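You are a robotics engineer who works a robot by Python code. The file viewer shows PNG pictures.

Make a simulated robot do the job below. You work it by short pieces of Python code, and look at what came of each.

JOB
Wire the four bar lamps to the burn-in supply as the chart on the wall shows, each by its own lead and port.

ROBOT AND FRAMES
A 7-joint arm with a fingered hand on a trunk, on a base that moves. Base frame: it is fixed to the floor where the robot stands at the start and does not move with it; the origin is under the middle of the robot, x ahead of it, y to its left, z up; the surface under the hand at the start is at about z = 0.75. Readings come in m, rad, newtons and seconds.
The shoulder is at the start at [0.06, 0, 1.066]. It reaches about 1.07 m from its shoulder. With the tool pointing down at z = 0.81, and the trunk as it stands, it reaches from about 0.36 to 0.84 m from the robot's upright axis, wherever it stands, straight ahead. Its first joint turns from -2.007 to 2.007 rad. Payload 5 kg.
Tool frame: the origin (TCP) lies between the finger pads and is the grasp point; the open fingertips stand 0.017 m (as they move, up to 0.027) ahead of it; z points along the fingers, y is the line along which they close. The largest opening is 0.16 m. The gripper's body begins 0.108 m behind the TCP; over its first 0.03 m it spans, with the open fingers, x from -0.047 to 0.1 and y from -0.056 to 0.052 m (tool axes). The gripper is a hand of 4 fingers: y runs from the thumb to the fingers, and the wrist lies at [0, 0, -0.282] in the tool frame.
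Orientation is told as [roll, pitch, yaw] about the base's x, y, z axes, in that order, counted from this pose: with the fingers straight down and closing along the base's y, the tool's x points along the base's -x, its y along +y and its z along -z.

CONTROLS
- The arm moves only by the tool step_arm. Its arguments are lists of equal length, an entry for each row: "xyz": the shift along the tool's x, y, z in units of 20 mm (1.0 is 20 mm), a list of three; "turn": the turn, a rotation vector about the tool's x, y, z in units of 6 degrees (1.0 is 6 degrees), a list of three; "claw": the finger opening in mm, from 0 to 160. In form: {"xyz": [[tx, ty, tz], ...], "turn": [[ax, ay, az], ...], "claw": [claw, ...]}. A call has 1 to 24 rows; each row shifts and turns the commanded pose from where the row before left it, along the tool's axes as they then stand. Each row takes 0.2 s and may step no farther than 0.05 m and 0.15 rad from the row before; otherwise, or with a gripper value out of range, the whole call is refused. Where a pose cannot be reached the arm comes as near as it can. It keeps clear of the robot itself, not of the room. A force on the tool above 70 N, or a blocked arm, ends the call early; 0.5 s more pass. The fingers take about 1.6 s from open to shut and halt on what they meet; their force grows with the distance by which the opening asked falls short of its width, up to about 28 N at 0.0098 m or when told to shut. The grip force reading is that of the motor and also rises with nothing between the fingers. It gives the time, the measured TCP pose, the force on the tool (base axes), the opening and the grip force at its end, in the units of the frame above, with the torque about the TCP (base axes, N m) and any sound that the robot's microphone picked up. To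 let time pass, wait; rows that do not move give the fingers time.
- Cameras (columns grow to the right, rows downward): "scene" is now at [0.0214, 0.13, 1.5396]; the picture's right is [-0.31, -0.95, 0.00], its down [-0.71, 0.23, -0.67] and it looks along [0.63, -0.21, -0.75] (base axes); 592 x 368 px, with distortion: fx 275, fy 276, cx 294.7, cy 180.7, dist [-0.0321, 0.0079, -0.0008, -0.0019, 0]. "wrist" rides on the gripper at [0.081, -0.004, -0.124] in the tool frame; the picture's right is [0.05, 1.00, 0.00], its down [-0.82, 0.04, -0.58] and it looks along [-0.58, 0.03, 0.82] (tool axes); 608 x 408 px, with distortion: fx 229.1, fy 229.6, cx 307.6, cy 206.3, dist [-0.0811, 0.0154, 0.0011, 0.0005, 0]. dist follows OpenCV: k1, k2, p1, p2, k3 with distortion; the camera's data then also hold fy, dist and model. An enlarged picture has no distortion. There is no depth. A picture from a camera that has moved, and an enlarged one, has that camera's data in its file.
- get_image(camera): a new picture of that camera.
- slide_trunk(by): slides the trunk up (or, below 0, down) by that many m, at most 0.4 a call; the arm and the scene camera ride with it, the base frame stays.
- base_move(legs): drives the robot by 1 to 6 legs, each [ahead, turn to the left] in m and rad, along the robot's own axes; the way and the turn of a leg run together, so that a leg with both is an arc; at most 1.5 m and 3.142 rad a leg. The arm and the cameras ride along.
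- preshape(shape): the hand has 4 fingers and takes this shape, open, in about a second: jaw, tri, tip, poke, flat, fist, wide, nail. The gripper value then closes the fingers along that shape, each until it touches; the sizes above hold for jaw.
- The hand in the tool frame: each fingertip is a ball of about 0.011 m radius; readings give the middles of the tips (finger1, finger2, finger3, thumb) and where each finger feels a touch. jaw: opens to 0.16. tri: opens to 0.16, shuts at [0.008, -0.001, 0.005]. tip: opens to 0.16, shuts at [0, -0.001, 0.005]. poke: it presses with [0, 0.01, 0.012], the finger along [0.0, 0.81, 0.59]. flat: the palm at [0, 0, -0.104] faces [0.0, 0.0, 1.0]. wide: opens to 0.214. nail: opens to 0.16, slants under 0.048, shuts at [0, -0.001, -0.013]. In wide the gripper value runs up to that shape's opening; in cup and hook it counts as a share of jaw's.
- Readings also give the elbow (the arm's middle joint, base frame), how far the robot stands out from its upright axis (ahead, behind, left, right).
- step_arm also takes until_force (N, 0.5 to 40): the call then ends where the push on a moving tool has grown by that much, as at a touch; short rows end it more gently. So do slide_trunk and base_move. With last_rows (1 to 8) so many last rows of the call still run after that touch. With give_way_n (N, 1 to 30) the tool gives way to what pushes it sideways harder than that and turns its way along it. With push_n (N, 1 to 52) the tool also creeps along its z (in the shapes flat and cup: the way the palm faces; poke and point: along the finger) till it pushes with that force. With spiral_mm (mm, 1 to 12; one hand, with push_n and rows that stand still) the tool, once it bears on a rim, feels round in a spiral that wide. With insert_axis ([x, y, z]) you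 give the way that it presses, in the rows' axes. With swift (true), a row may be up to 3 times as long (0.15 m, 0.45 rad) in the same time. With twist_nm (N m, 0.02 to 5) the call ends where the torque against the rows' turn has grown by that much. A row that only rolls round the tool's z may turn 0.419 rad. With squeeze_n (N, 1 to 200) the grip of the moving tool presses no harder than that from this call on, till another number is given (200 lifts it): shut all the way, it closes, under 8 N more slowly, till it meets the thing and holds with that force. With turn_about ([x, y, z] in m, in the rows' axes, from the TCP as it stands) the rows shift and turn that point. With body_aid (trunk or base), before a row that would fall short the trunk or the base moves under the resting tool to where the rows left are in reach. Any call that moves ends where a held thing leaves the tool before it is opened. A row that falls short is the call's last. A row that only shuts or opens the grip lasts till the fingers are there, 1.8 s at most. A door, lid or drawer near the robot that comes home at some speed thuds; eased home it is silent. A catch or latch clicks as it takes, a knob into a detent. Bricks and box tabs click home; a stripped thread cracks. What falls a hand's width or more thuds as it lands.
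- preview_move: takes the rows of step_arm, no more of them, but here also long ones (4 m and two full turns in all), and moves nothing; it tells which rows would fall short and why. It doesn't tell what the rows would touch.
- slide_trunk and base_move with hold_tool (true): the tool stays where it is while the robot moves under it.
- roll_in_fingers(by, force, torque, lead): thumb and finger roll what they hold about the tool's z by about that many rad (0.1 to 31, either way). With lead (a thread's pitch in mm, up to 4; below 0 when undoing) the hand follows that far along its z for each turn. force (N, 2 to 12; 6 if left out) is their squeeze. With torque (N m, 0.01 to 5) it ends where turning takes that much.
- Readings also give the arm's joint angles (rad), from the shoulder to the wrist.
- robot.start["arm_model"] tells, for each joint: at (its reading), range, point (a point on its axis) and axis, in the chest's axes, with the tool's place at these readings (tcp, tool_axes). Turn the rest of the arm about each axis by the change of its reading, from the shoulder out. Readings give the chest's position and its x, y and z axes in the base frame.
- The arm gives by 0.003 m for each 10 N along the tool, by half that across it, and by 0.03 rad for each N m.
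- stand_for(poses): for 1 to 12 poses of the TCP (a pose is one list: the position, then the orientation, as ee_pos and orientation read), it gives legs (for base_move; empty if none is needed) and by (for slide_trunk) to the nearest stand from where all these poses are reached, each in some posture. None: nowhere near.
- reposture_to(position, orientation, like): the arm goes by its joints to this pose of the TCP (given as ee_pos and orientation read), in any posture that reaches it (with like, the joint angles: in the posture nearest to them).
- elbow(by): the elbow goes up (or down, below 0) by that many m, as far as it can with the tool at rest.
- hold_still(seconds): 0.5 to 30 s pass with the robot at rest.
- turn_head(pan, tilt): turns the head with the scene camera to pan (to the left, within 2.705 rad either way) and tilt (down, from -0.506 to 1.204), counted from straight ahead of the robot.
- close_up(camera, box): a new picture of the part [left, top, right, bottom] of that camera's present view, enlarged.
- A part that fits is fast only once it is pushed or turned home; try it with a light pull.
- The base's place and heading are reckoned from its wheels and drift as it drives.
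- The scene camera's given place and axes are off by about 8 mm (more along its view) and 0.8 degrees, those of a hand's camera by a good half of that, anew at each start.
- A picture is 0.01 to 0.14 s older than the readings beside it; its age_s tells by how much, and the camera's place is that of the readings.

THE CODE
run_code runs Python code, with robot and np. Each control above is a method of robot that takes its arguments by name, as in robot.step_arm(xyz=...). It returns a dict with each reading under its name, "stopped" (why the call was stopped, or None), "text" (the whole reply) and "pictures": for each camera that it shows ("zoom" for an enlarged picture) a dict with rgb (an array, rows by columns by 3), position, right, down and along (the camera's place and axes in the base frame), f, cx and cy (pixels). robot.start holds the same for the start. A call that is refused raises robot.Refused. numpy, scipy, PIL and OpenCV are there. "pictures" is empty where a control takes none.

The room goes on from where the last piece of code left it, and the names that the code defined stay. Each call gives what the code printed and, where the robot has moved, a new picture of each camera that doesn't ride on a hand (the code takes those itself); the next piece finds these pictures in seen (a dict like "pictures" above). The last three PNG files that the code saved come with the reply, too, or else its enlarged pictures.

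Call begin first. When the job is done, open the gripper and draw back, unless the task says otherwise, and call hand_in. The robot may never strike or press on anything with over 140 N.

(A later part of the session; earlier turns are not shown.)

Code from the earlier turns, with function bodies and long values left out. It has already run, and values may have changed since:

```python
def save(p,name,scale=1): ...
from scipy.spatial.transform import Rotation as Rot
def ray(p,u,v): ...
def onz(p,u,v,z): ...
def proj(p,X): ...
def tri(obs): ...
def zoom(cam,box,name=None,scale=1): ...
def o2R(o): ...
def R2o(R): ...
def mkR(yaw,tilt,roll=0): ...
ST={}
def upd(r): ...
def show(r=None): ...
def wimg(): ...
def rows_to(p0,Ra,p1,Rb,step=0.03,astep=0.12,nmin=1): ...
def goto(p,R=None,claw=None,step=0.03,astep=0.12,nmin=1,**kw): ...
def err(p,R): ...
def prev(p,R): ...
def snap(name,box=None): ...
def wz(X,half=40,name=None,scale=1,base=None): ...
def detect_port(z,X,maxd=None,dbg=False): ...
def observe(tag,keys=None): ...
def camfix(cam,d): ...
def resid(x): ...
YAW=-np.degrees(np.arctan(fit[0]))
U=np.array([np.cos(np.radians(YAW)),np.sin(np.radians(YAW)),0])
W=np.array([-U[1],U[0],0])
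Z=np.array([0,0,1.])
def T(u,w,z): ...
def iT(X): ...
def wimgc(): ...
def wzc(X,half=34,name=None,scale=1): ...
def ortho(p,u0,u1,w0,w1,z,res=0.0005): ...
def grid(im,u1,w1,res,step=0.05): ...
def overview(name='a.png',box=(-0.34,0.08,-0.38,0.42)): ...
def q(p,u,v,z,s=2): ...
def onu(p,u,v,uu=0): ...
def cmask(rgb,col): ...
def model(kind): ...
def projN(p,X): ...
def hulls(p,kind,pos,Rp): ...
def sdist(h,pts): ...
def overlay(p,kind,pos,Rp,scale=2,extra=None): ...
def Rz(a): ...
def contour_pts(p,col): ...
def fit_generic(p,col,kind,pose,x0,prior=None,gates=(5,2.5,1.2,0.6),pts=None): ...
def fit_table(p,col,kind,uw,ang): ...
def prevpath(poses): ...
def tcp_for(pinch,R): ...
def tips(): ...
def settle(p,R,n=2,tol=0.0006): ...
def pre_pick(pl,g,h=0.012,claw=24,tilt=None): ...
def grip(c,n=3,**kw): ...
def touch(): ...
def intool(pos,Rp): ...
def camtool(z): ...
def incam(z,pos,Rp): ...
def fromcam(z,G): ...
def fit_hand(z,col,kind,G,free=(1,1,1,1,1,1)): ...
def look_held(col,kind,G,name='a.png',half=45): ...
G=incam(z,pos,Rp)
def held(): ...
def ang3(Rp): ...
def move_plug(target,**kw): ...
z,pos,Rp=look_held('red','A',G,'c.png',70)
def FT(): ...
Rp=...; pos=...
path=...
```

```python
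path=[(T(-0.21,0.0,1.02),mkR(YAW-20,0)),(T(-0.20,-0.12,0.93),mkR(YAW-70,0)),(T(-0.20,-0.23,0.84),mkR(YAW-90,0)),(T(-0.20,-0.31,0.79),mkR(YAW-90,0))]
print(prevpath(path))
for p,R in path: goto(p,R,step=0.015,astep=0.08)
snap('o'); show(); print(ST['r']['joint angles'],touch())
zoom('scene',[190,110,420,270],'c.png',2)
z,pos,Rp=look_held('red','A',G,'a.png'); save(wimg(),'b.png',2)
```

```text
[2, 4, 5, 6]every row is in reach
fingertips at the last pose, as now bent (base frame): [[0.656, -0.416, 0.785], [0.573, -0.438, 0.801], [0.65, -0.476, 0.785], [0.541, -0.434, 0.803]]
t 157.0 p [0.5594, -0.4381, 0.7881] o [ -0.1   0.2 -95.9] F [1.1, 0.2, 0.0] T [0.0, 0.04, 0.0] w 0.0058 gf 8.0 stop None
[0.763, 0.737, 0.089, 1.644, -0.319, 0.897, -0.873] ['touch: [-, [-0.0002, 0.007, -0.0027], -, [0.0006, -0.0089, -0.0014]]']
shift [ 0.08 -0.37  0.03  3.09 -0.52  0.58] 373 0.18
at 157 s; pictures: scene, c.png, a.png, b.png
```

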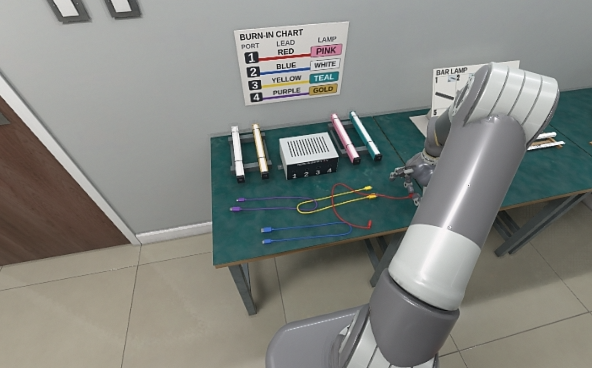

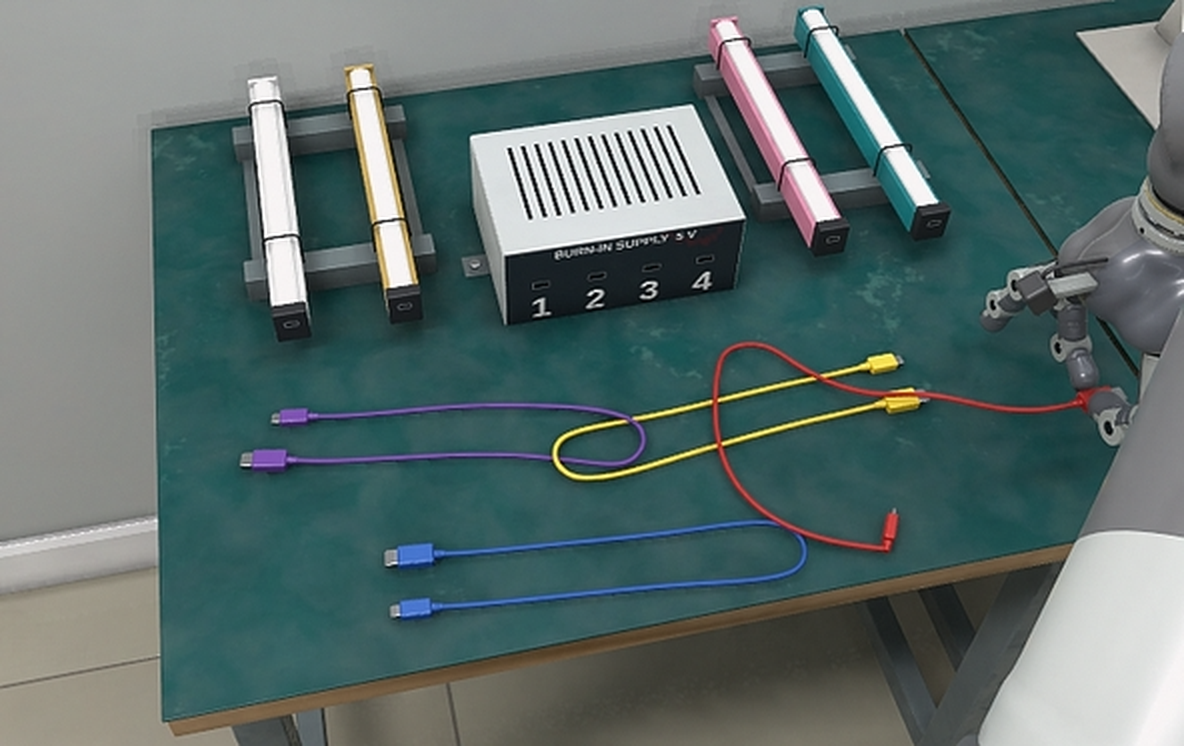

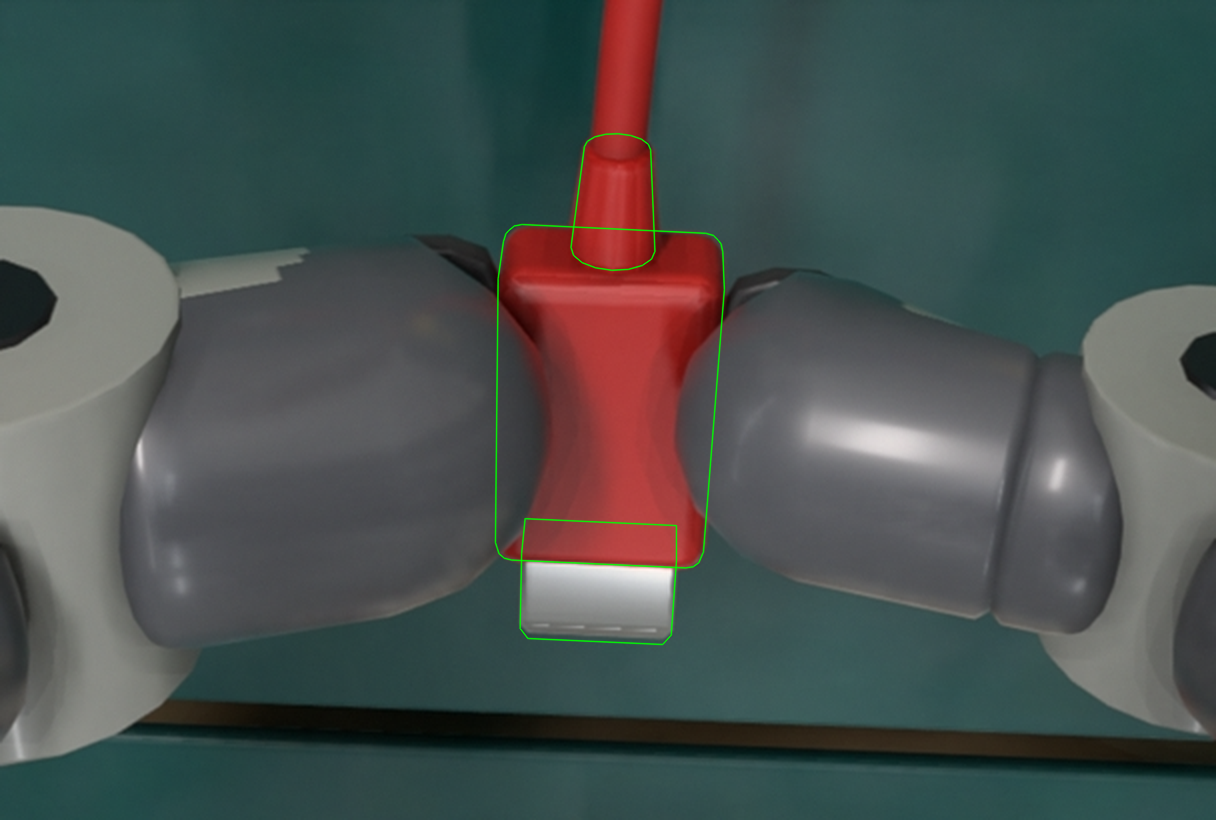

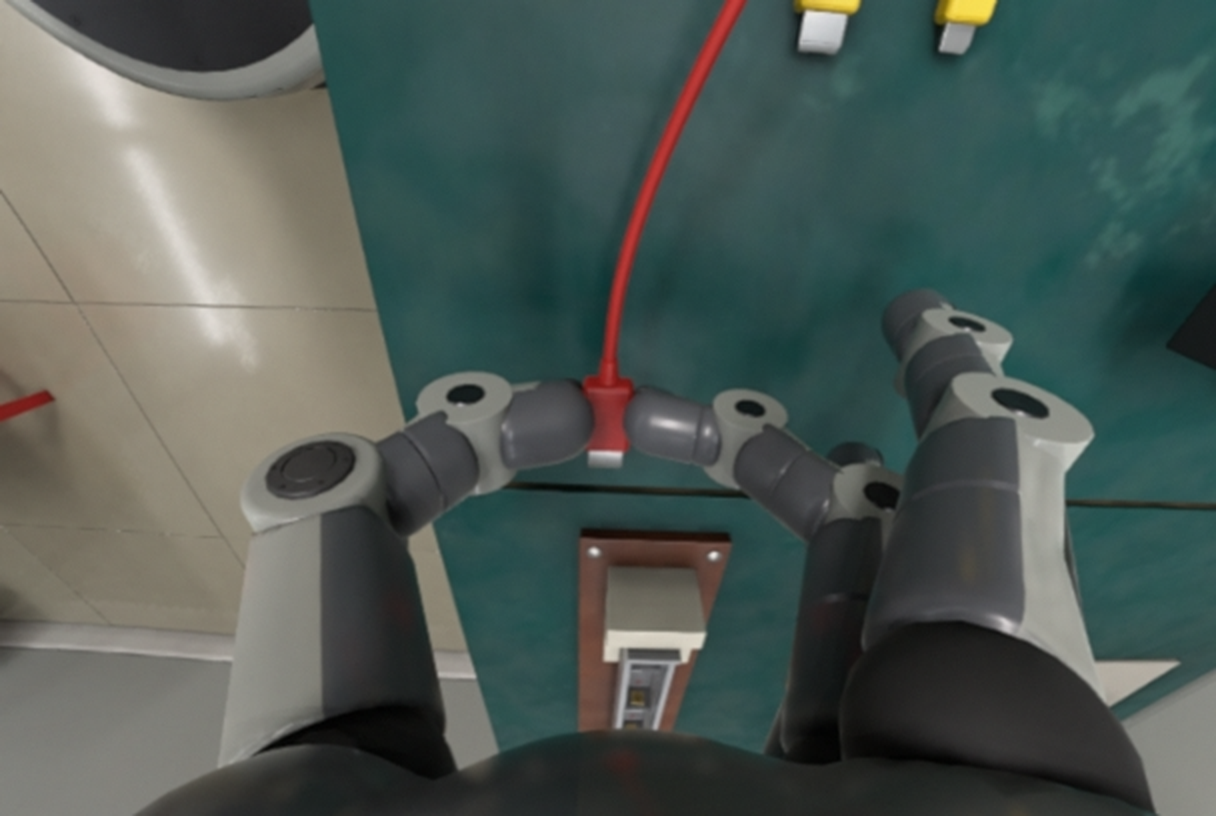

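```python
zs1=zoom('scene',[320,175,400,240],'c.png',2)
print(iT(onz(zs1,296,186,0.753)))
```

```text
[-0.1781793  -0.13250078  0.753     ]
at 157 s; pictures: c.png
```

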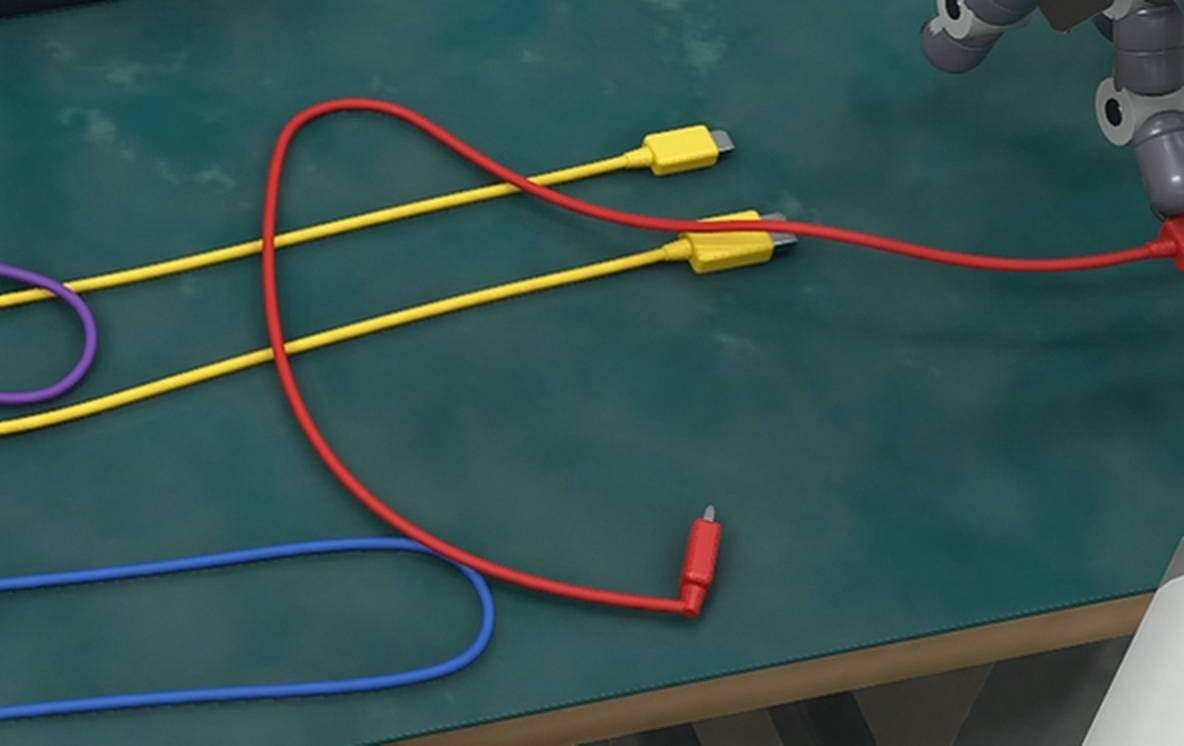

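```python
path=[(T(-0.20,-0.22,0.87),mkR(YAW-80,0)),(T(-0.19,-0.10,0.97),mkR(YAW-45,0)),(T(-0.19,0.02,1.05),mkR(YAW+5,0)),(T(-0.20,0.14,1.04),mkR(YAW+50,0)),(T(-0.21,0.27,0.95),mkR(YAW+72,0))]
print(prevpath(path))
for p,R in path: goto(p,R,step=0.015,astep=0.08)
snap('o'); show(); print(ST['r']['joint angles'],touch())
zoom('scene',[190,110,420,270],'c.png',2)
```

```text
[1, 2, 4, 6, 7]every row is in reach
fingertips at the last pose, as now bent (base frame): [[0.507, 0.151, 0.945], [0.592, 0.146, 0.961], [0.531, 0.205, 0.945], [0.621, 0.133, 0.963]]
t 170.8 p [0.604, 0.1384, 0.9488] o [ 0.1  0.3 66.1] F [-0.1, 0.4, -0.3] T [0.0, 0.01, -0.02] w 0.0059 gf 7.7 stop None
[0.236, 0.351, 0.785, 1.932, -0.616, 1.152, -2.454] ['touch: [-, [0.0003, 0.0065, -0.0022], -, [-0.0001, -0.0087, -0.0009]]']
at 171 s; pictures: scene, c.png
```

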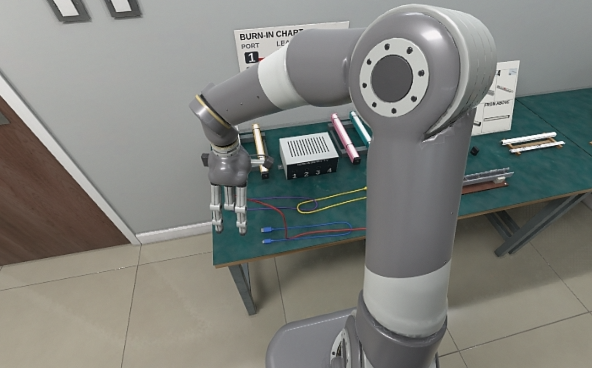

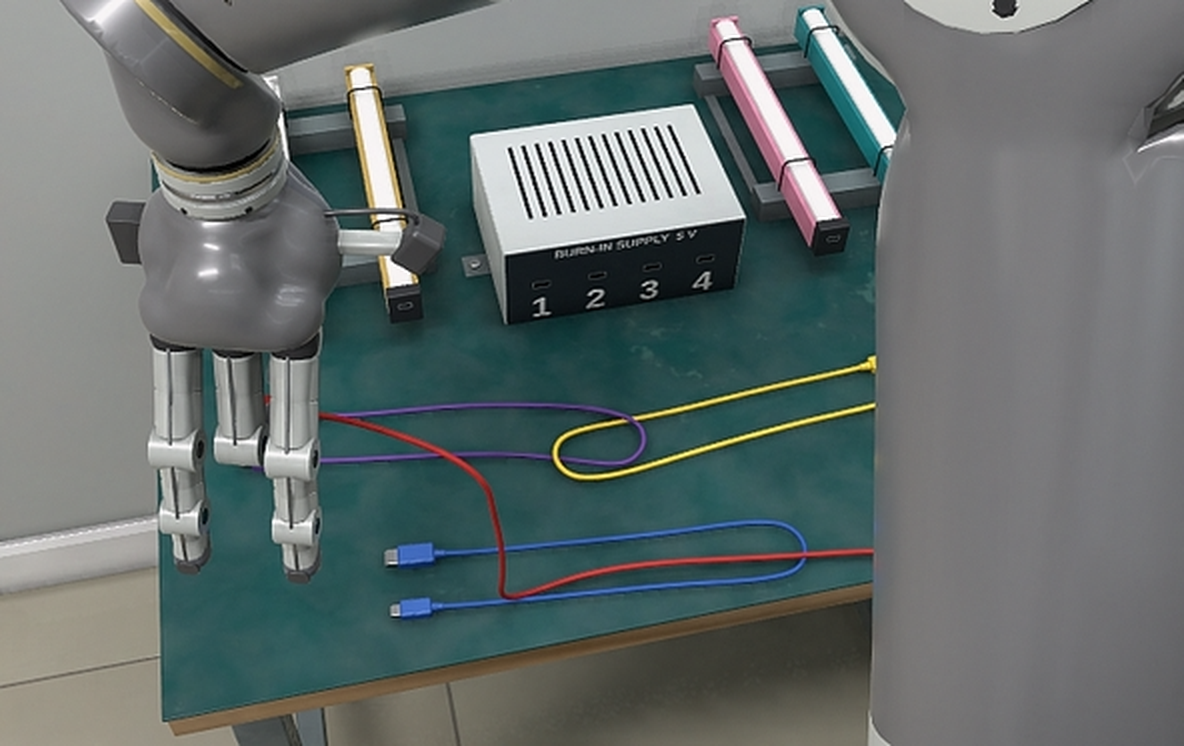

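```python
path=[(T(-0.205,0.33,0.87),mkR(YAW+78,0)),(T(-0.20,0.335,0.785),mkR(YAW+78,0))]
print(prevpath(path))
for p,R in path: goto(p,R,step=0.012,astep=0.08)
snap('o'); show(); print(ST['r']['joint angles'],touch())
zoom('scene',[190,110,420,270],'c.png',2); save(wimg(),'b.png',2)
```

```text
[1, 2]every row is in reach
fingertips at the last pose, as now bent (base frame): [[0.527, 0.205, 0.78], [0.612, 0.209, 0.796], [0.545, 0.262, 0.78], [0.643, 0.199, 0.798]]
t 175.6 p [0.6221, 0.2013, 0.7822] o [-0.1  0.1 72.1] F [0.3, -0.3, 0.2] T [0.02, 0.0, 0.04] w 0.0059 gf 8.1 stop None
[-0.042, 0.716, 0.618, 1.895, -0.836, 0.846, -2.135] ['touch: [-, [-0.0006, 0.007, -0.0011], -, [0.0003, -0.0086, -0.0012]]']
at 176 s; pictures: scene, c.png, b.png
```

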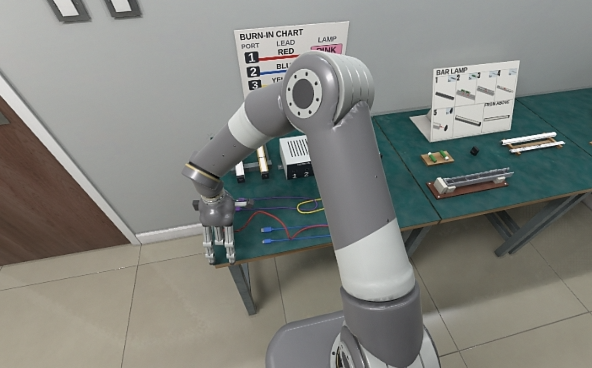

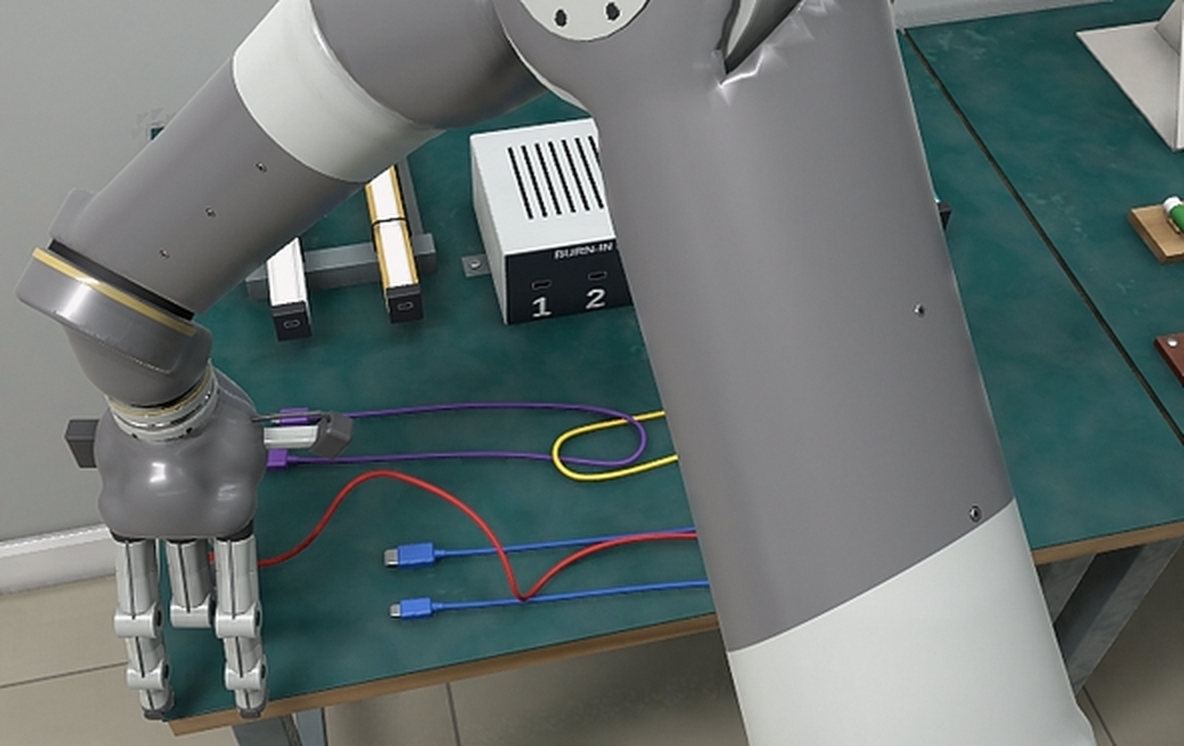

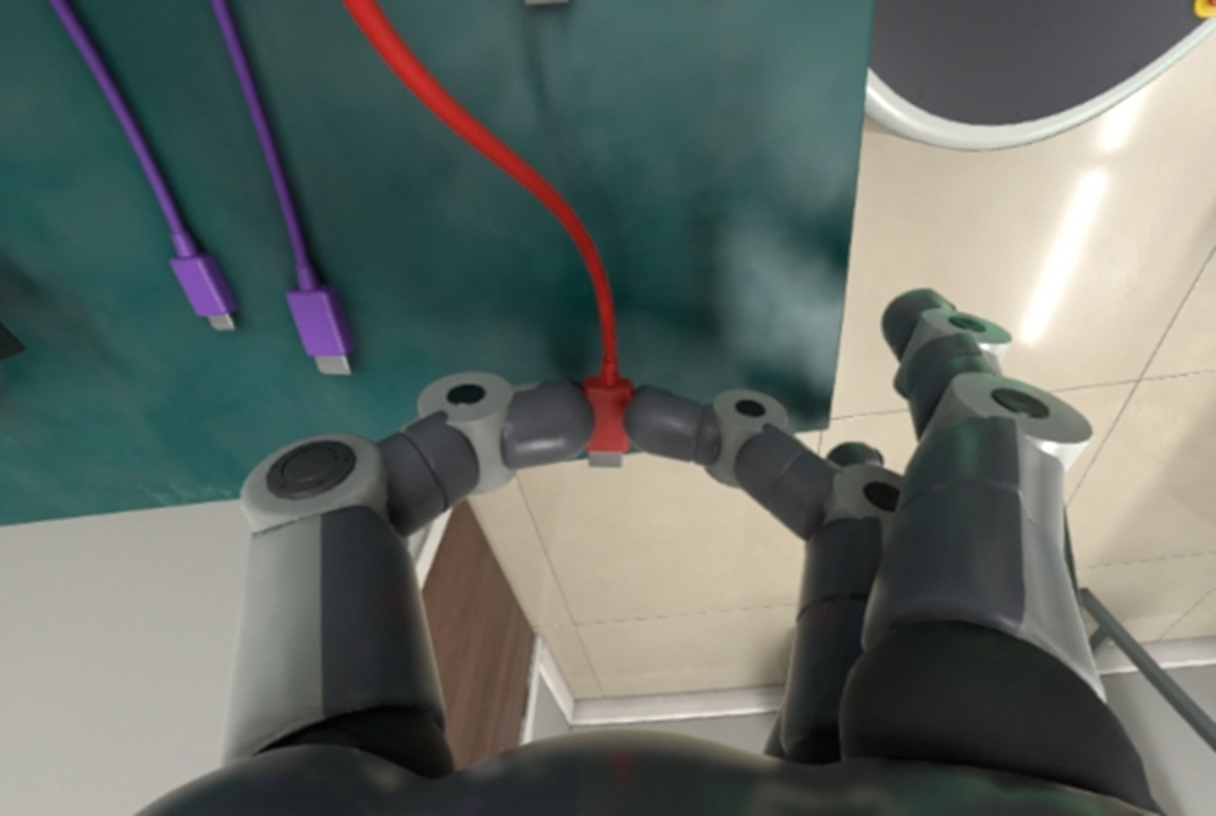

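```python
goto(T(-0.207,0.325,0.765),mkR(YAW+72,0),step=0.008); grip(0,3,squeeze_n=3)
r=goto(ST['p']-Z*0.018,step=0.0015,until_force=2); show(); print(touch())
grip(11,3); snap('o'); show(); print(touch())
z,pos,Rp=look_held('red','A',G,'a.png',60); print(iT(pos),ang3(Rp))
zoom('scene',[190,160,330,270],'c.png',2)
```

```text
STOP stopped in row 10: the force on the tool changed by as much as was asked; the commanded pose now lies on the row's line, as far along as the tool got
t 180.2 p [0.6163, 0.1937, 0.7542] o [-0.1  0.2 66.2] F [-0.2, -0.5, -0.3] T [0.02, 0.0, -0.03] w 0.0072 gf 3.0 stop stopped in row 10: the force on the tool changed by as much as was asked; the commanded pose now lies on the row's line, as far along as the tool got
['touch: [-, [-0.001, 0.0068, -0.0038], -, [0.0, -0.0095, -0.0032]]']
t 181.9 p [0.6156, 0.1934, 0.7554] o [-0.1  0.2 66.2] F [-0.2, 0.3, 0.1] T [-0.03, 0.01, 0.01] w 0.0101 gf 0.1 stop None
[]
shift [ 0.1   0.76 -0.7   2.96  0.1  13.86] 329 0.22
[-0.20547166  0.34389252  0.75217913] [ 0.1 -0.7 85.7]
at 183 s; pictures: scene, a.png, c.png
```

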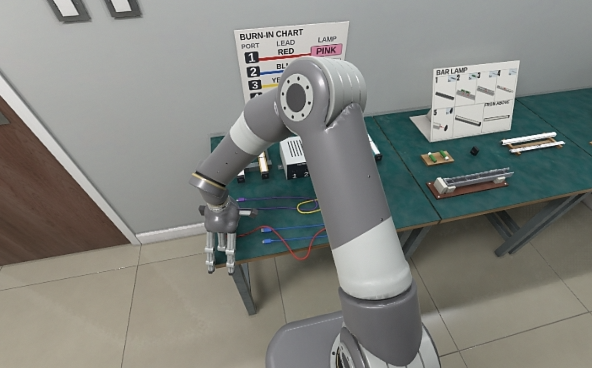

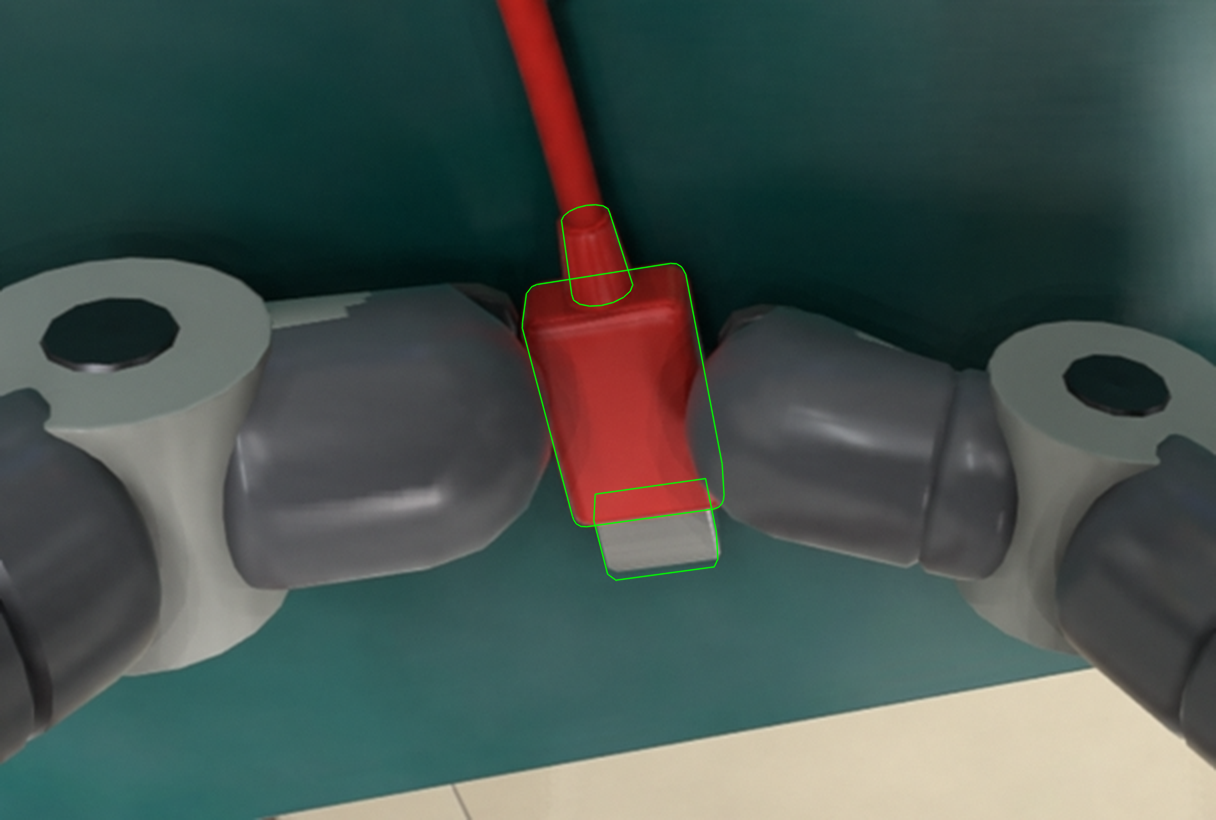

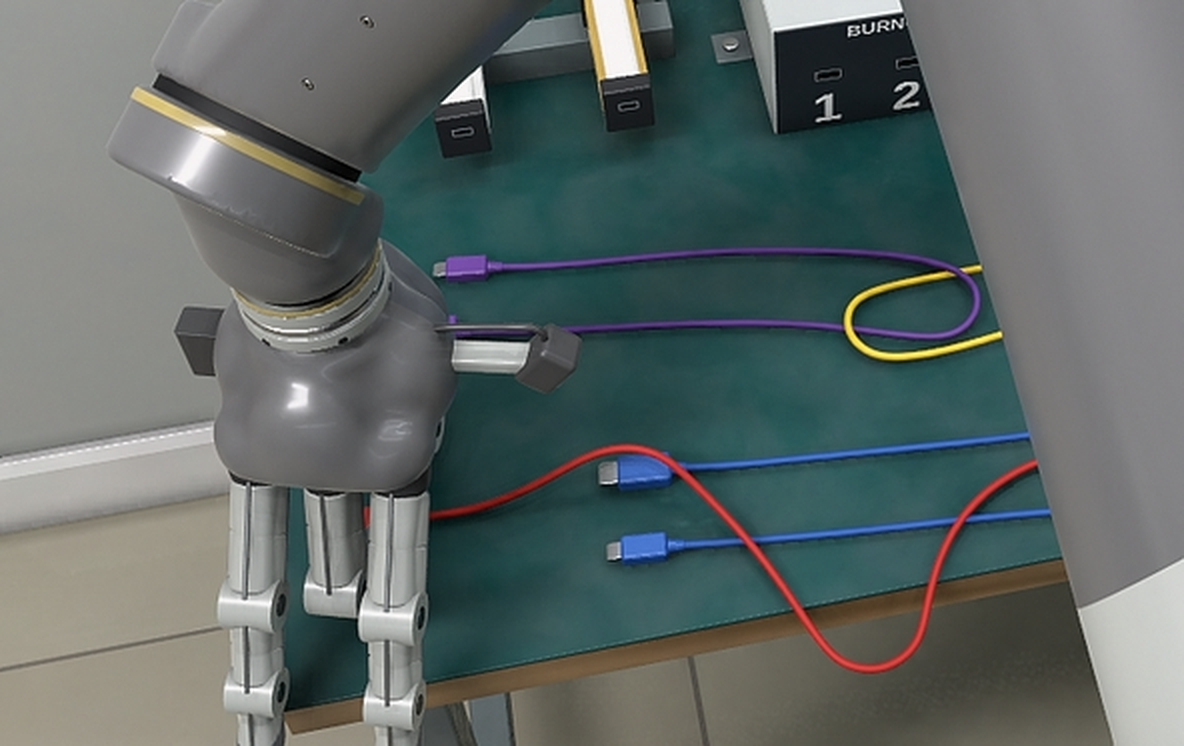

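```python
r=grip(0,5,squeeze_n=5); show(); print(touch(),r['fingertips'])
G2=incam(z,pos,Rp)
z,pos,Rp=look_held('red','A',G2,'a.png',45); print(iT(pos),ang3(Rp))
```

```text
t 184.1 p [0.6156, 0.1934, 0.7555] o [-0.1  0.2 66.2] F [-0.8, 0.7, 1.1] T [-0.02, -0.02, 0.0] w 0.0079 gf 4.3 stop None
['touch: [-, [-0.0011, 0.0076, -0.0032], -, [0.0014, -0.0088, -0.0027]]'] [[0.0301, 0.1092, -0.0027], [0.0006, 0.0132, -0.0115], [-0.0301, 0.1101, -0.0033], [-0.0003, -0.0183, -0.0147]]
shift [  0.36  -0.9    0.11  -2.09  -0.9  -13.21] 380 0.2
[-0.20081288  0.34342166  0.75271604] [-1.7 -1.8 72.5]
at 184 s; pictures: scene, a.png
```

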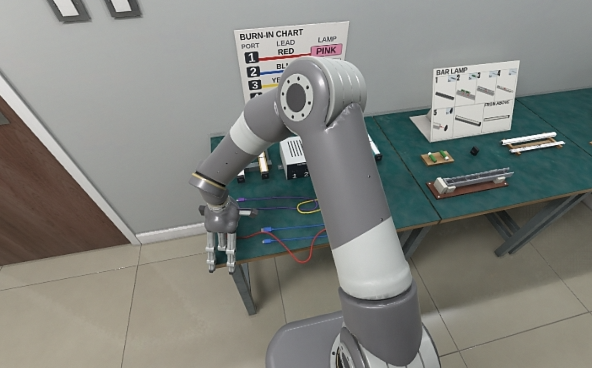

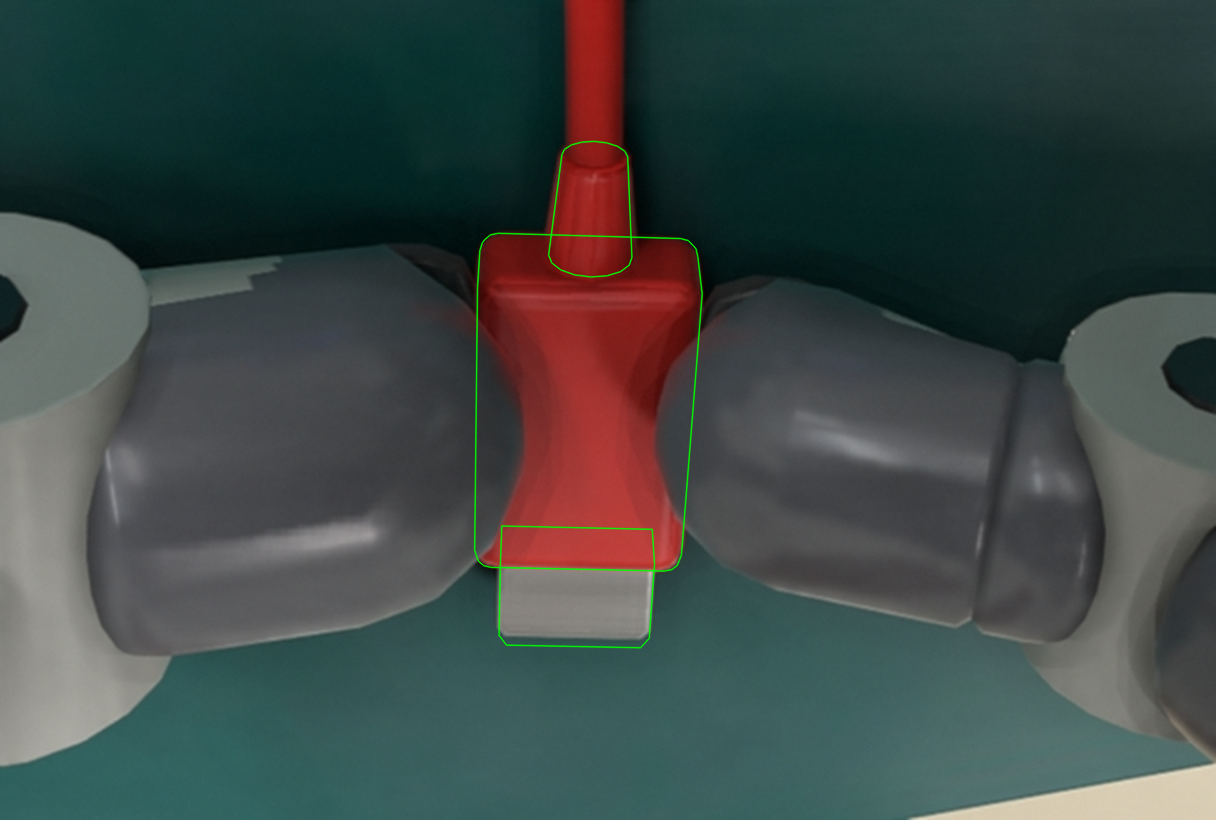

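```python
G=incam(z,pos,Rp)
goto(ST['p']+Z*0.03,step=0.008); grip(0,3,squeeze_n=9)
path=[(T(-0.17,0.30,0.90),mkR(YAW+65,0)),(T(-0.15,0.15,1.05),mkR(YAW+30,0)),(T(-0.16,-0.02,1.18),mkR(YAW-30,0)),(T(-0.18,-0.20,1.22),mkR(YAW-80,0))]
print(prevpath(path+[(T(-0.2,-0.3,1.28),mkR(YAW-90,0))]))
for p,R in path: goto(p,R,step=0.015,astep=0.08)
snap('o'); show(); print(ST['r']['joint angles'],touch(),ST['r']['trunk travel left (down, up)'])
zoom('scene',[190,90,450,270],'c.png',2); save(wimg(),'b.png',2)
```

```text
[1, 2, 4, 6, 7]every row is in reach
fingertips at the last pose, as now bent (base frame): [[0.655, -0.41, 1.274], [0.572, -0.431, 1.289], [0.656, -0.47, 1.276], [0.541, -0.428, 1.292]]
t 200.1 p [0.5861, -0.3328, 1.2211] o [ -0.2   0.1 -86.2] F [-0.6, -0.2, 0.0] T [-0.01, 0.02, 0.01] w 0.0069 gf 9.1 stop None
[0.606, 0.307, 0.113, 1.162, -0.731, 2.066, -1.37] ['touch: [-, [0.0009, 0.0077, -0.002], -, [0.0, -0.0084, -0.0018]]'] [-0.675, 0.315]
at 200 s; pictures: scene, c.png, b.png
```

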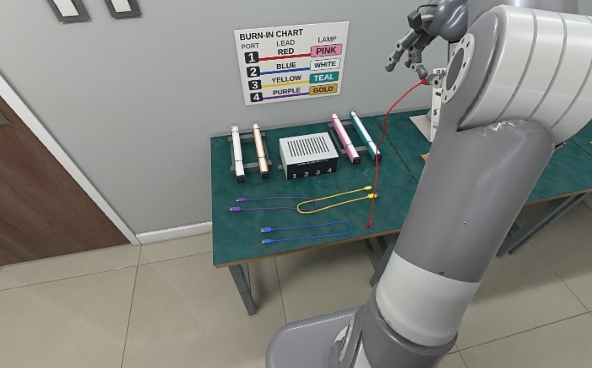

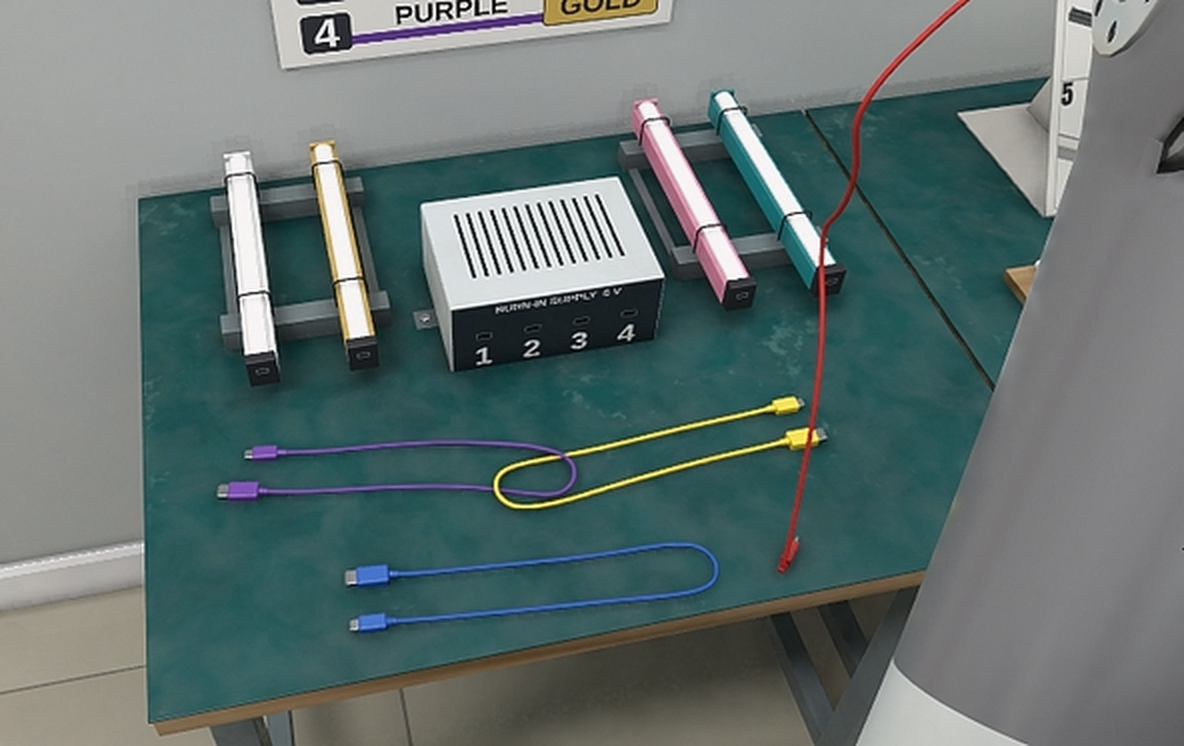

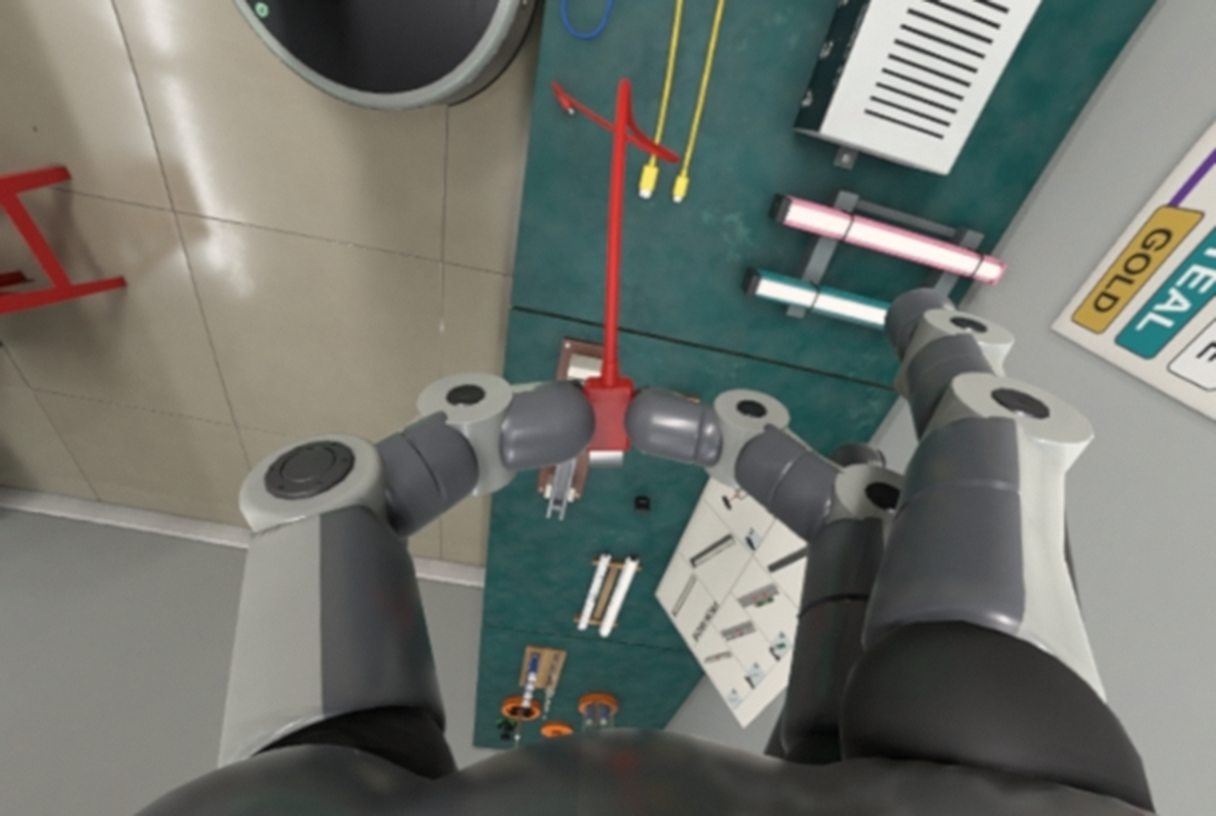

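```python
path=[(T(-0.17,-0.24,1.285),mkR(YAW-85,0)),(T(-0.17,-0.36,1.285),mkR(YAW-90,0))]
print(prevpath(path))
for p,R in path: goto(p,R,step=0.006,astep=0.05)
upd(robot.hold_still(seconds=3)); show()
Sx=zoom('scene',[290,60,450,260],'c.png',2); save(wimg(),'b.png',2)
```

```text
[1, 2]would fall short: row 2 (row 2: joint 6 at its end (1 is at the shoulder); short by 0.062 m and 0.052 rad; the last pose is in reach with the trunk moved by 0.05 m; with body_aid the robot looks for a place from which the rows are in reach)
fingertips at the last pose, as now bent (base frame): [[0.68, -0.47, 1.28], [0.596, -0.492, 1.296], [0.674, -0.53, 1.28], [0.565, -0.488, 1.298]]
t 209.3 p [0.5877, -0.4279, 1.2832] o [  0.1  -0.2 -93.2] F [0.3, 0.7, 0.2] T [0.01, 0.0, 0.0] w 0.0069 gf 9.0 stop None
at 209 s; pictures: scene, c.png, b.png
```

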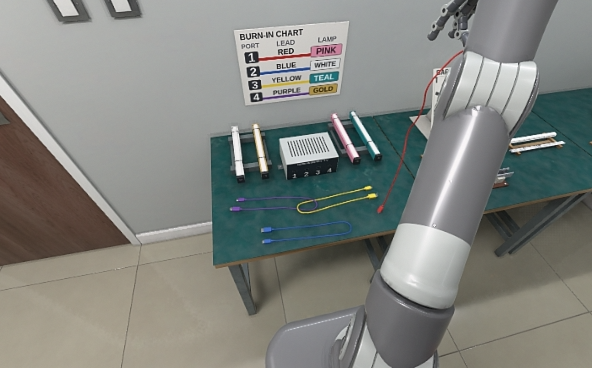

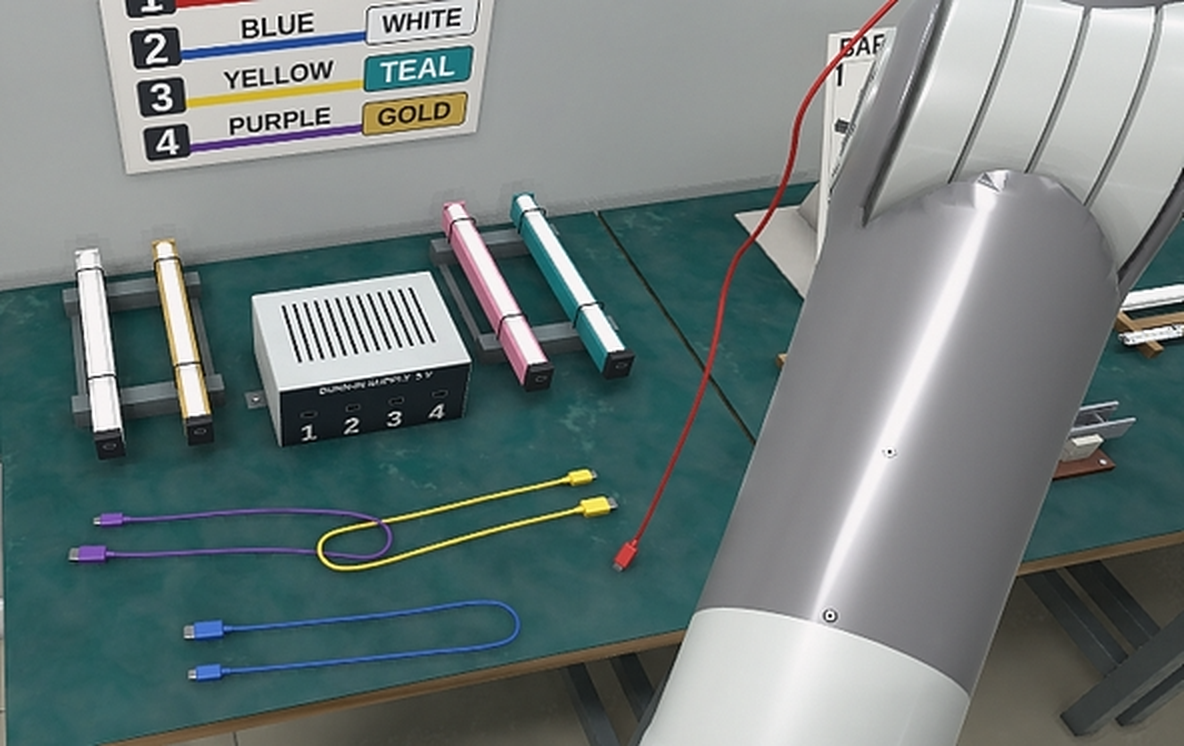

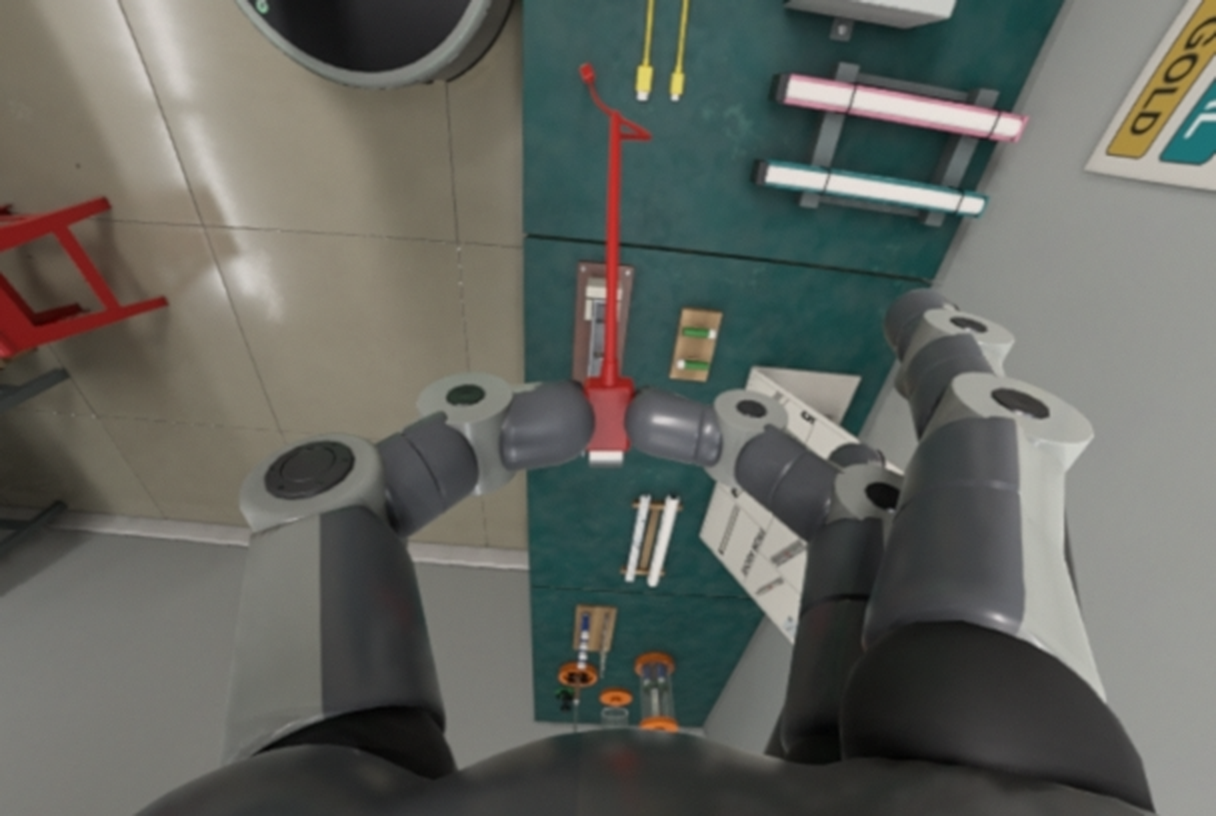

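```python
r=upd(robot.slide_trunk(by=0.10)); show(); print(iT(ST['p']))
p,R=T(-0.185,-0.44,1.32),mkR(YAW-90,0); print(prevpath([(p,R)]))
goto(p,R,step=0.006,astep=0.05); upd(robot.hold_still(seconds=4)); show(); print(err(p,R))
Sx=zoom('scene',[330,140,450,260],'c.png',2); Wx=wimgc(); save(Wx,'b.png',2)
```

```text
t 211.0 p [0.5871, -0.4269, 1.3815] o [  0.1  -0.3 -93.2] F [-0.2, 0.2, 0.5] T [-0.01, 0.03, 0.0] w 0.0065 gf 8.9 stop None
[-0.17125957 -0.29527678  1.3815    ]
[1]would fall short: row 1 (row 1: joint 6 at its end (1 is at the shoulder); short by 0.128 m and 0.035 rad; the last pose is in reach with the trunk moved by 0.2 m; with body_aid the robot looks for a place from which the rows are in reach)
fingertips at the last pose, as now bent (base frame): [[0.657, -0.55, 1.316], [0.573, -0.571, 1.332], [0.65, -0.609, 1.316], [0.542, -0.568, 1.335]]
t 219.4 p [0.5756, -0.477, 1.3566] o [  0.6  -0.7 -94.2] F [0.8, -0.4, -0.5] T [0.02, 0.0, -0.01] w 0.0064 gf 8.9 stop None
(array([17.1, 92.4, 36.6]), array([-0.8 , -0.56,  1.74]))
at 219 s; pictures: scene, c.png, b.png
```

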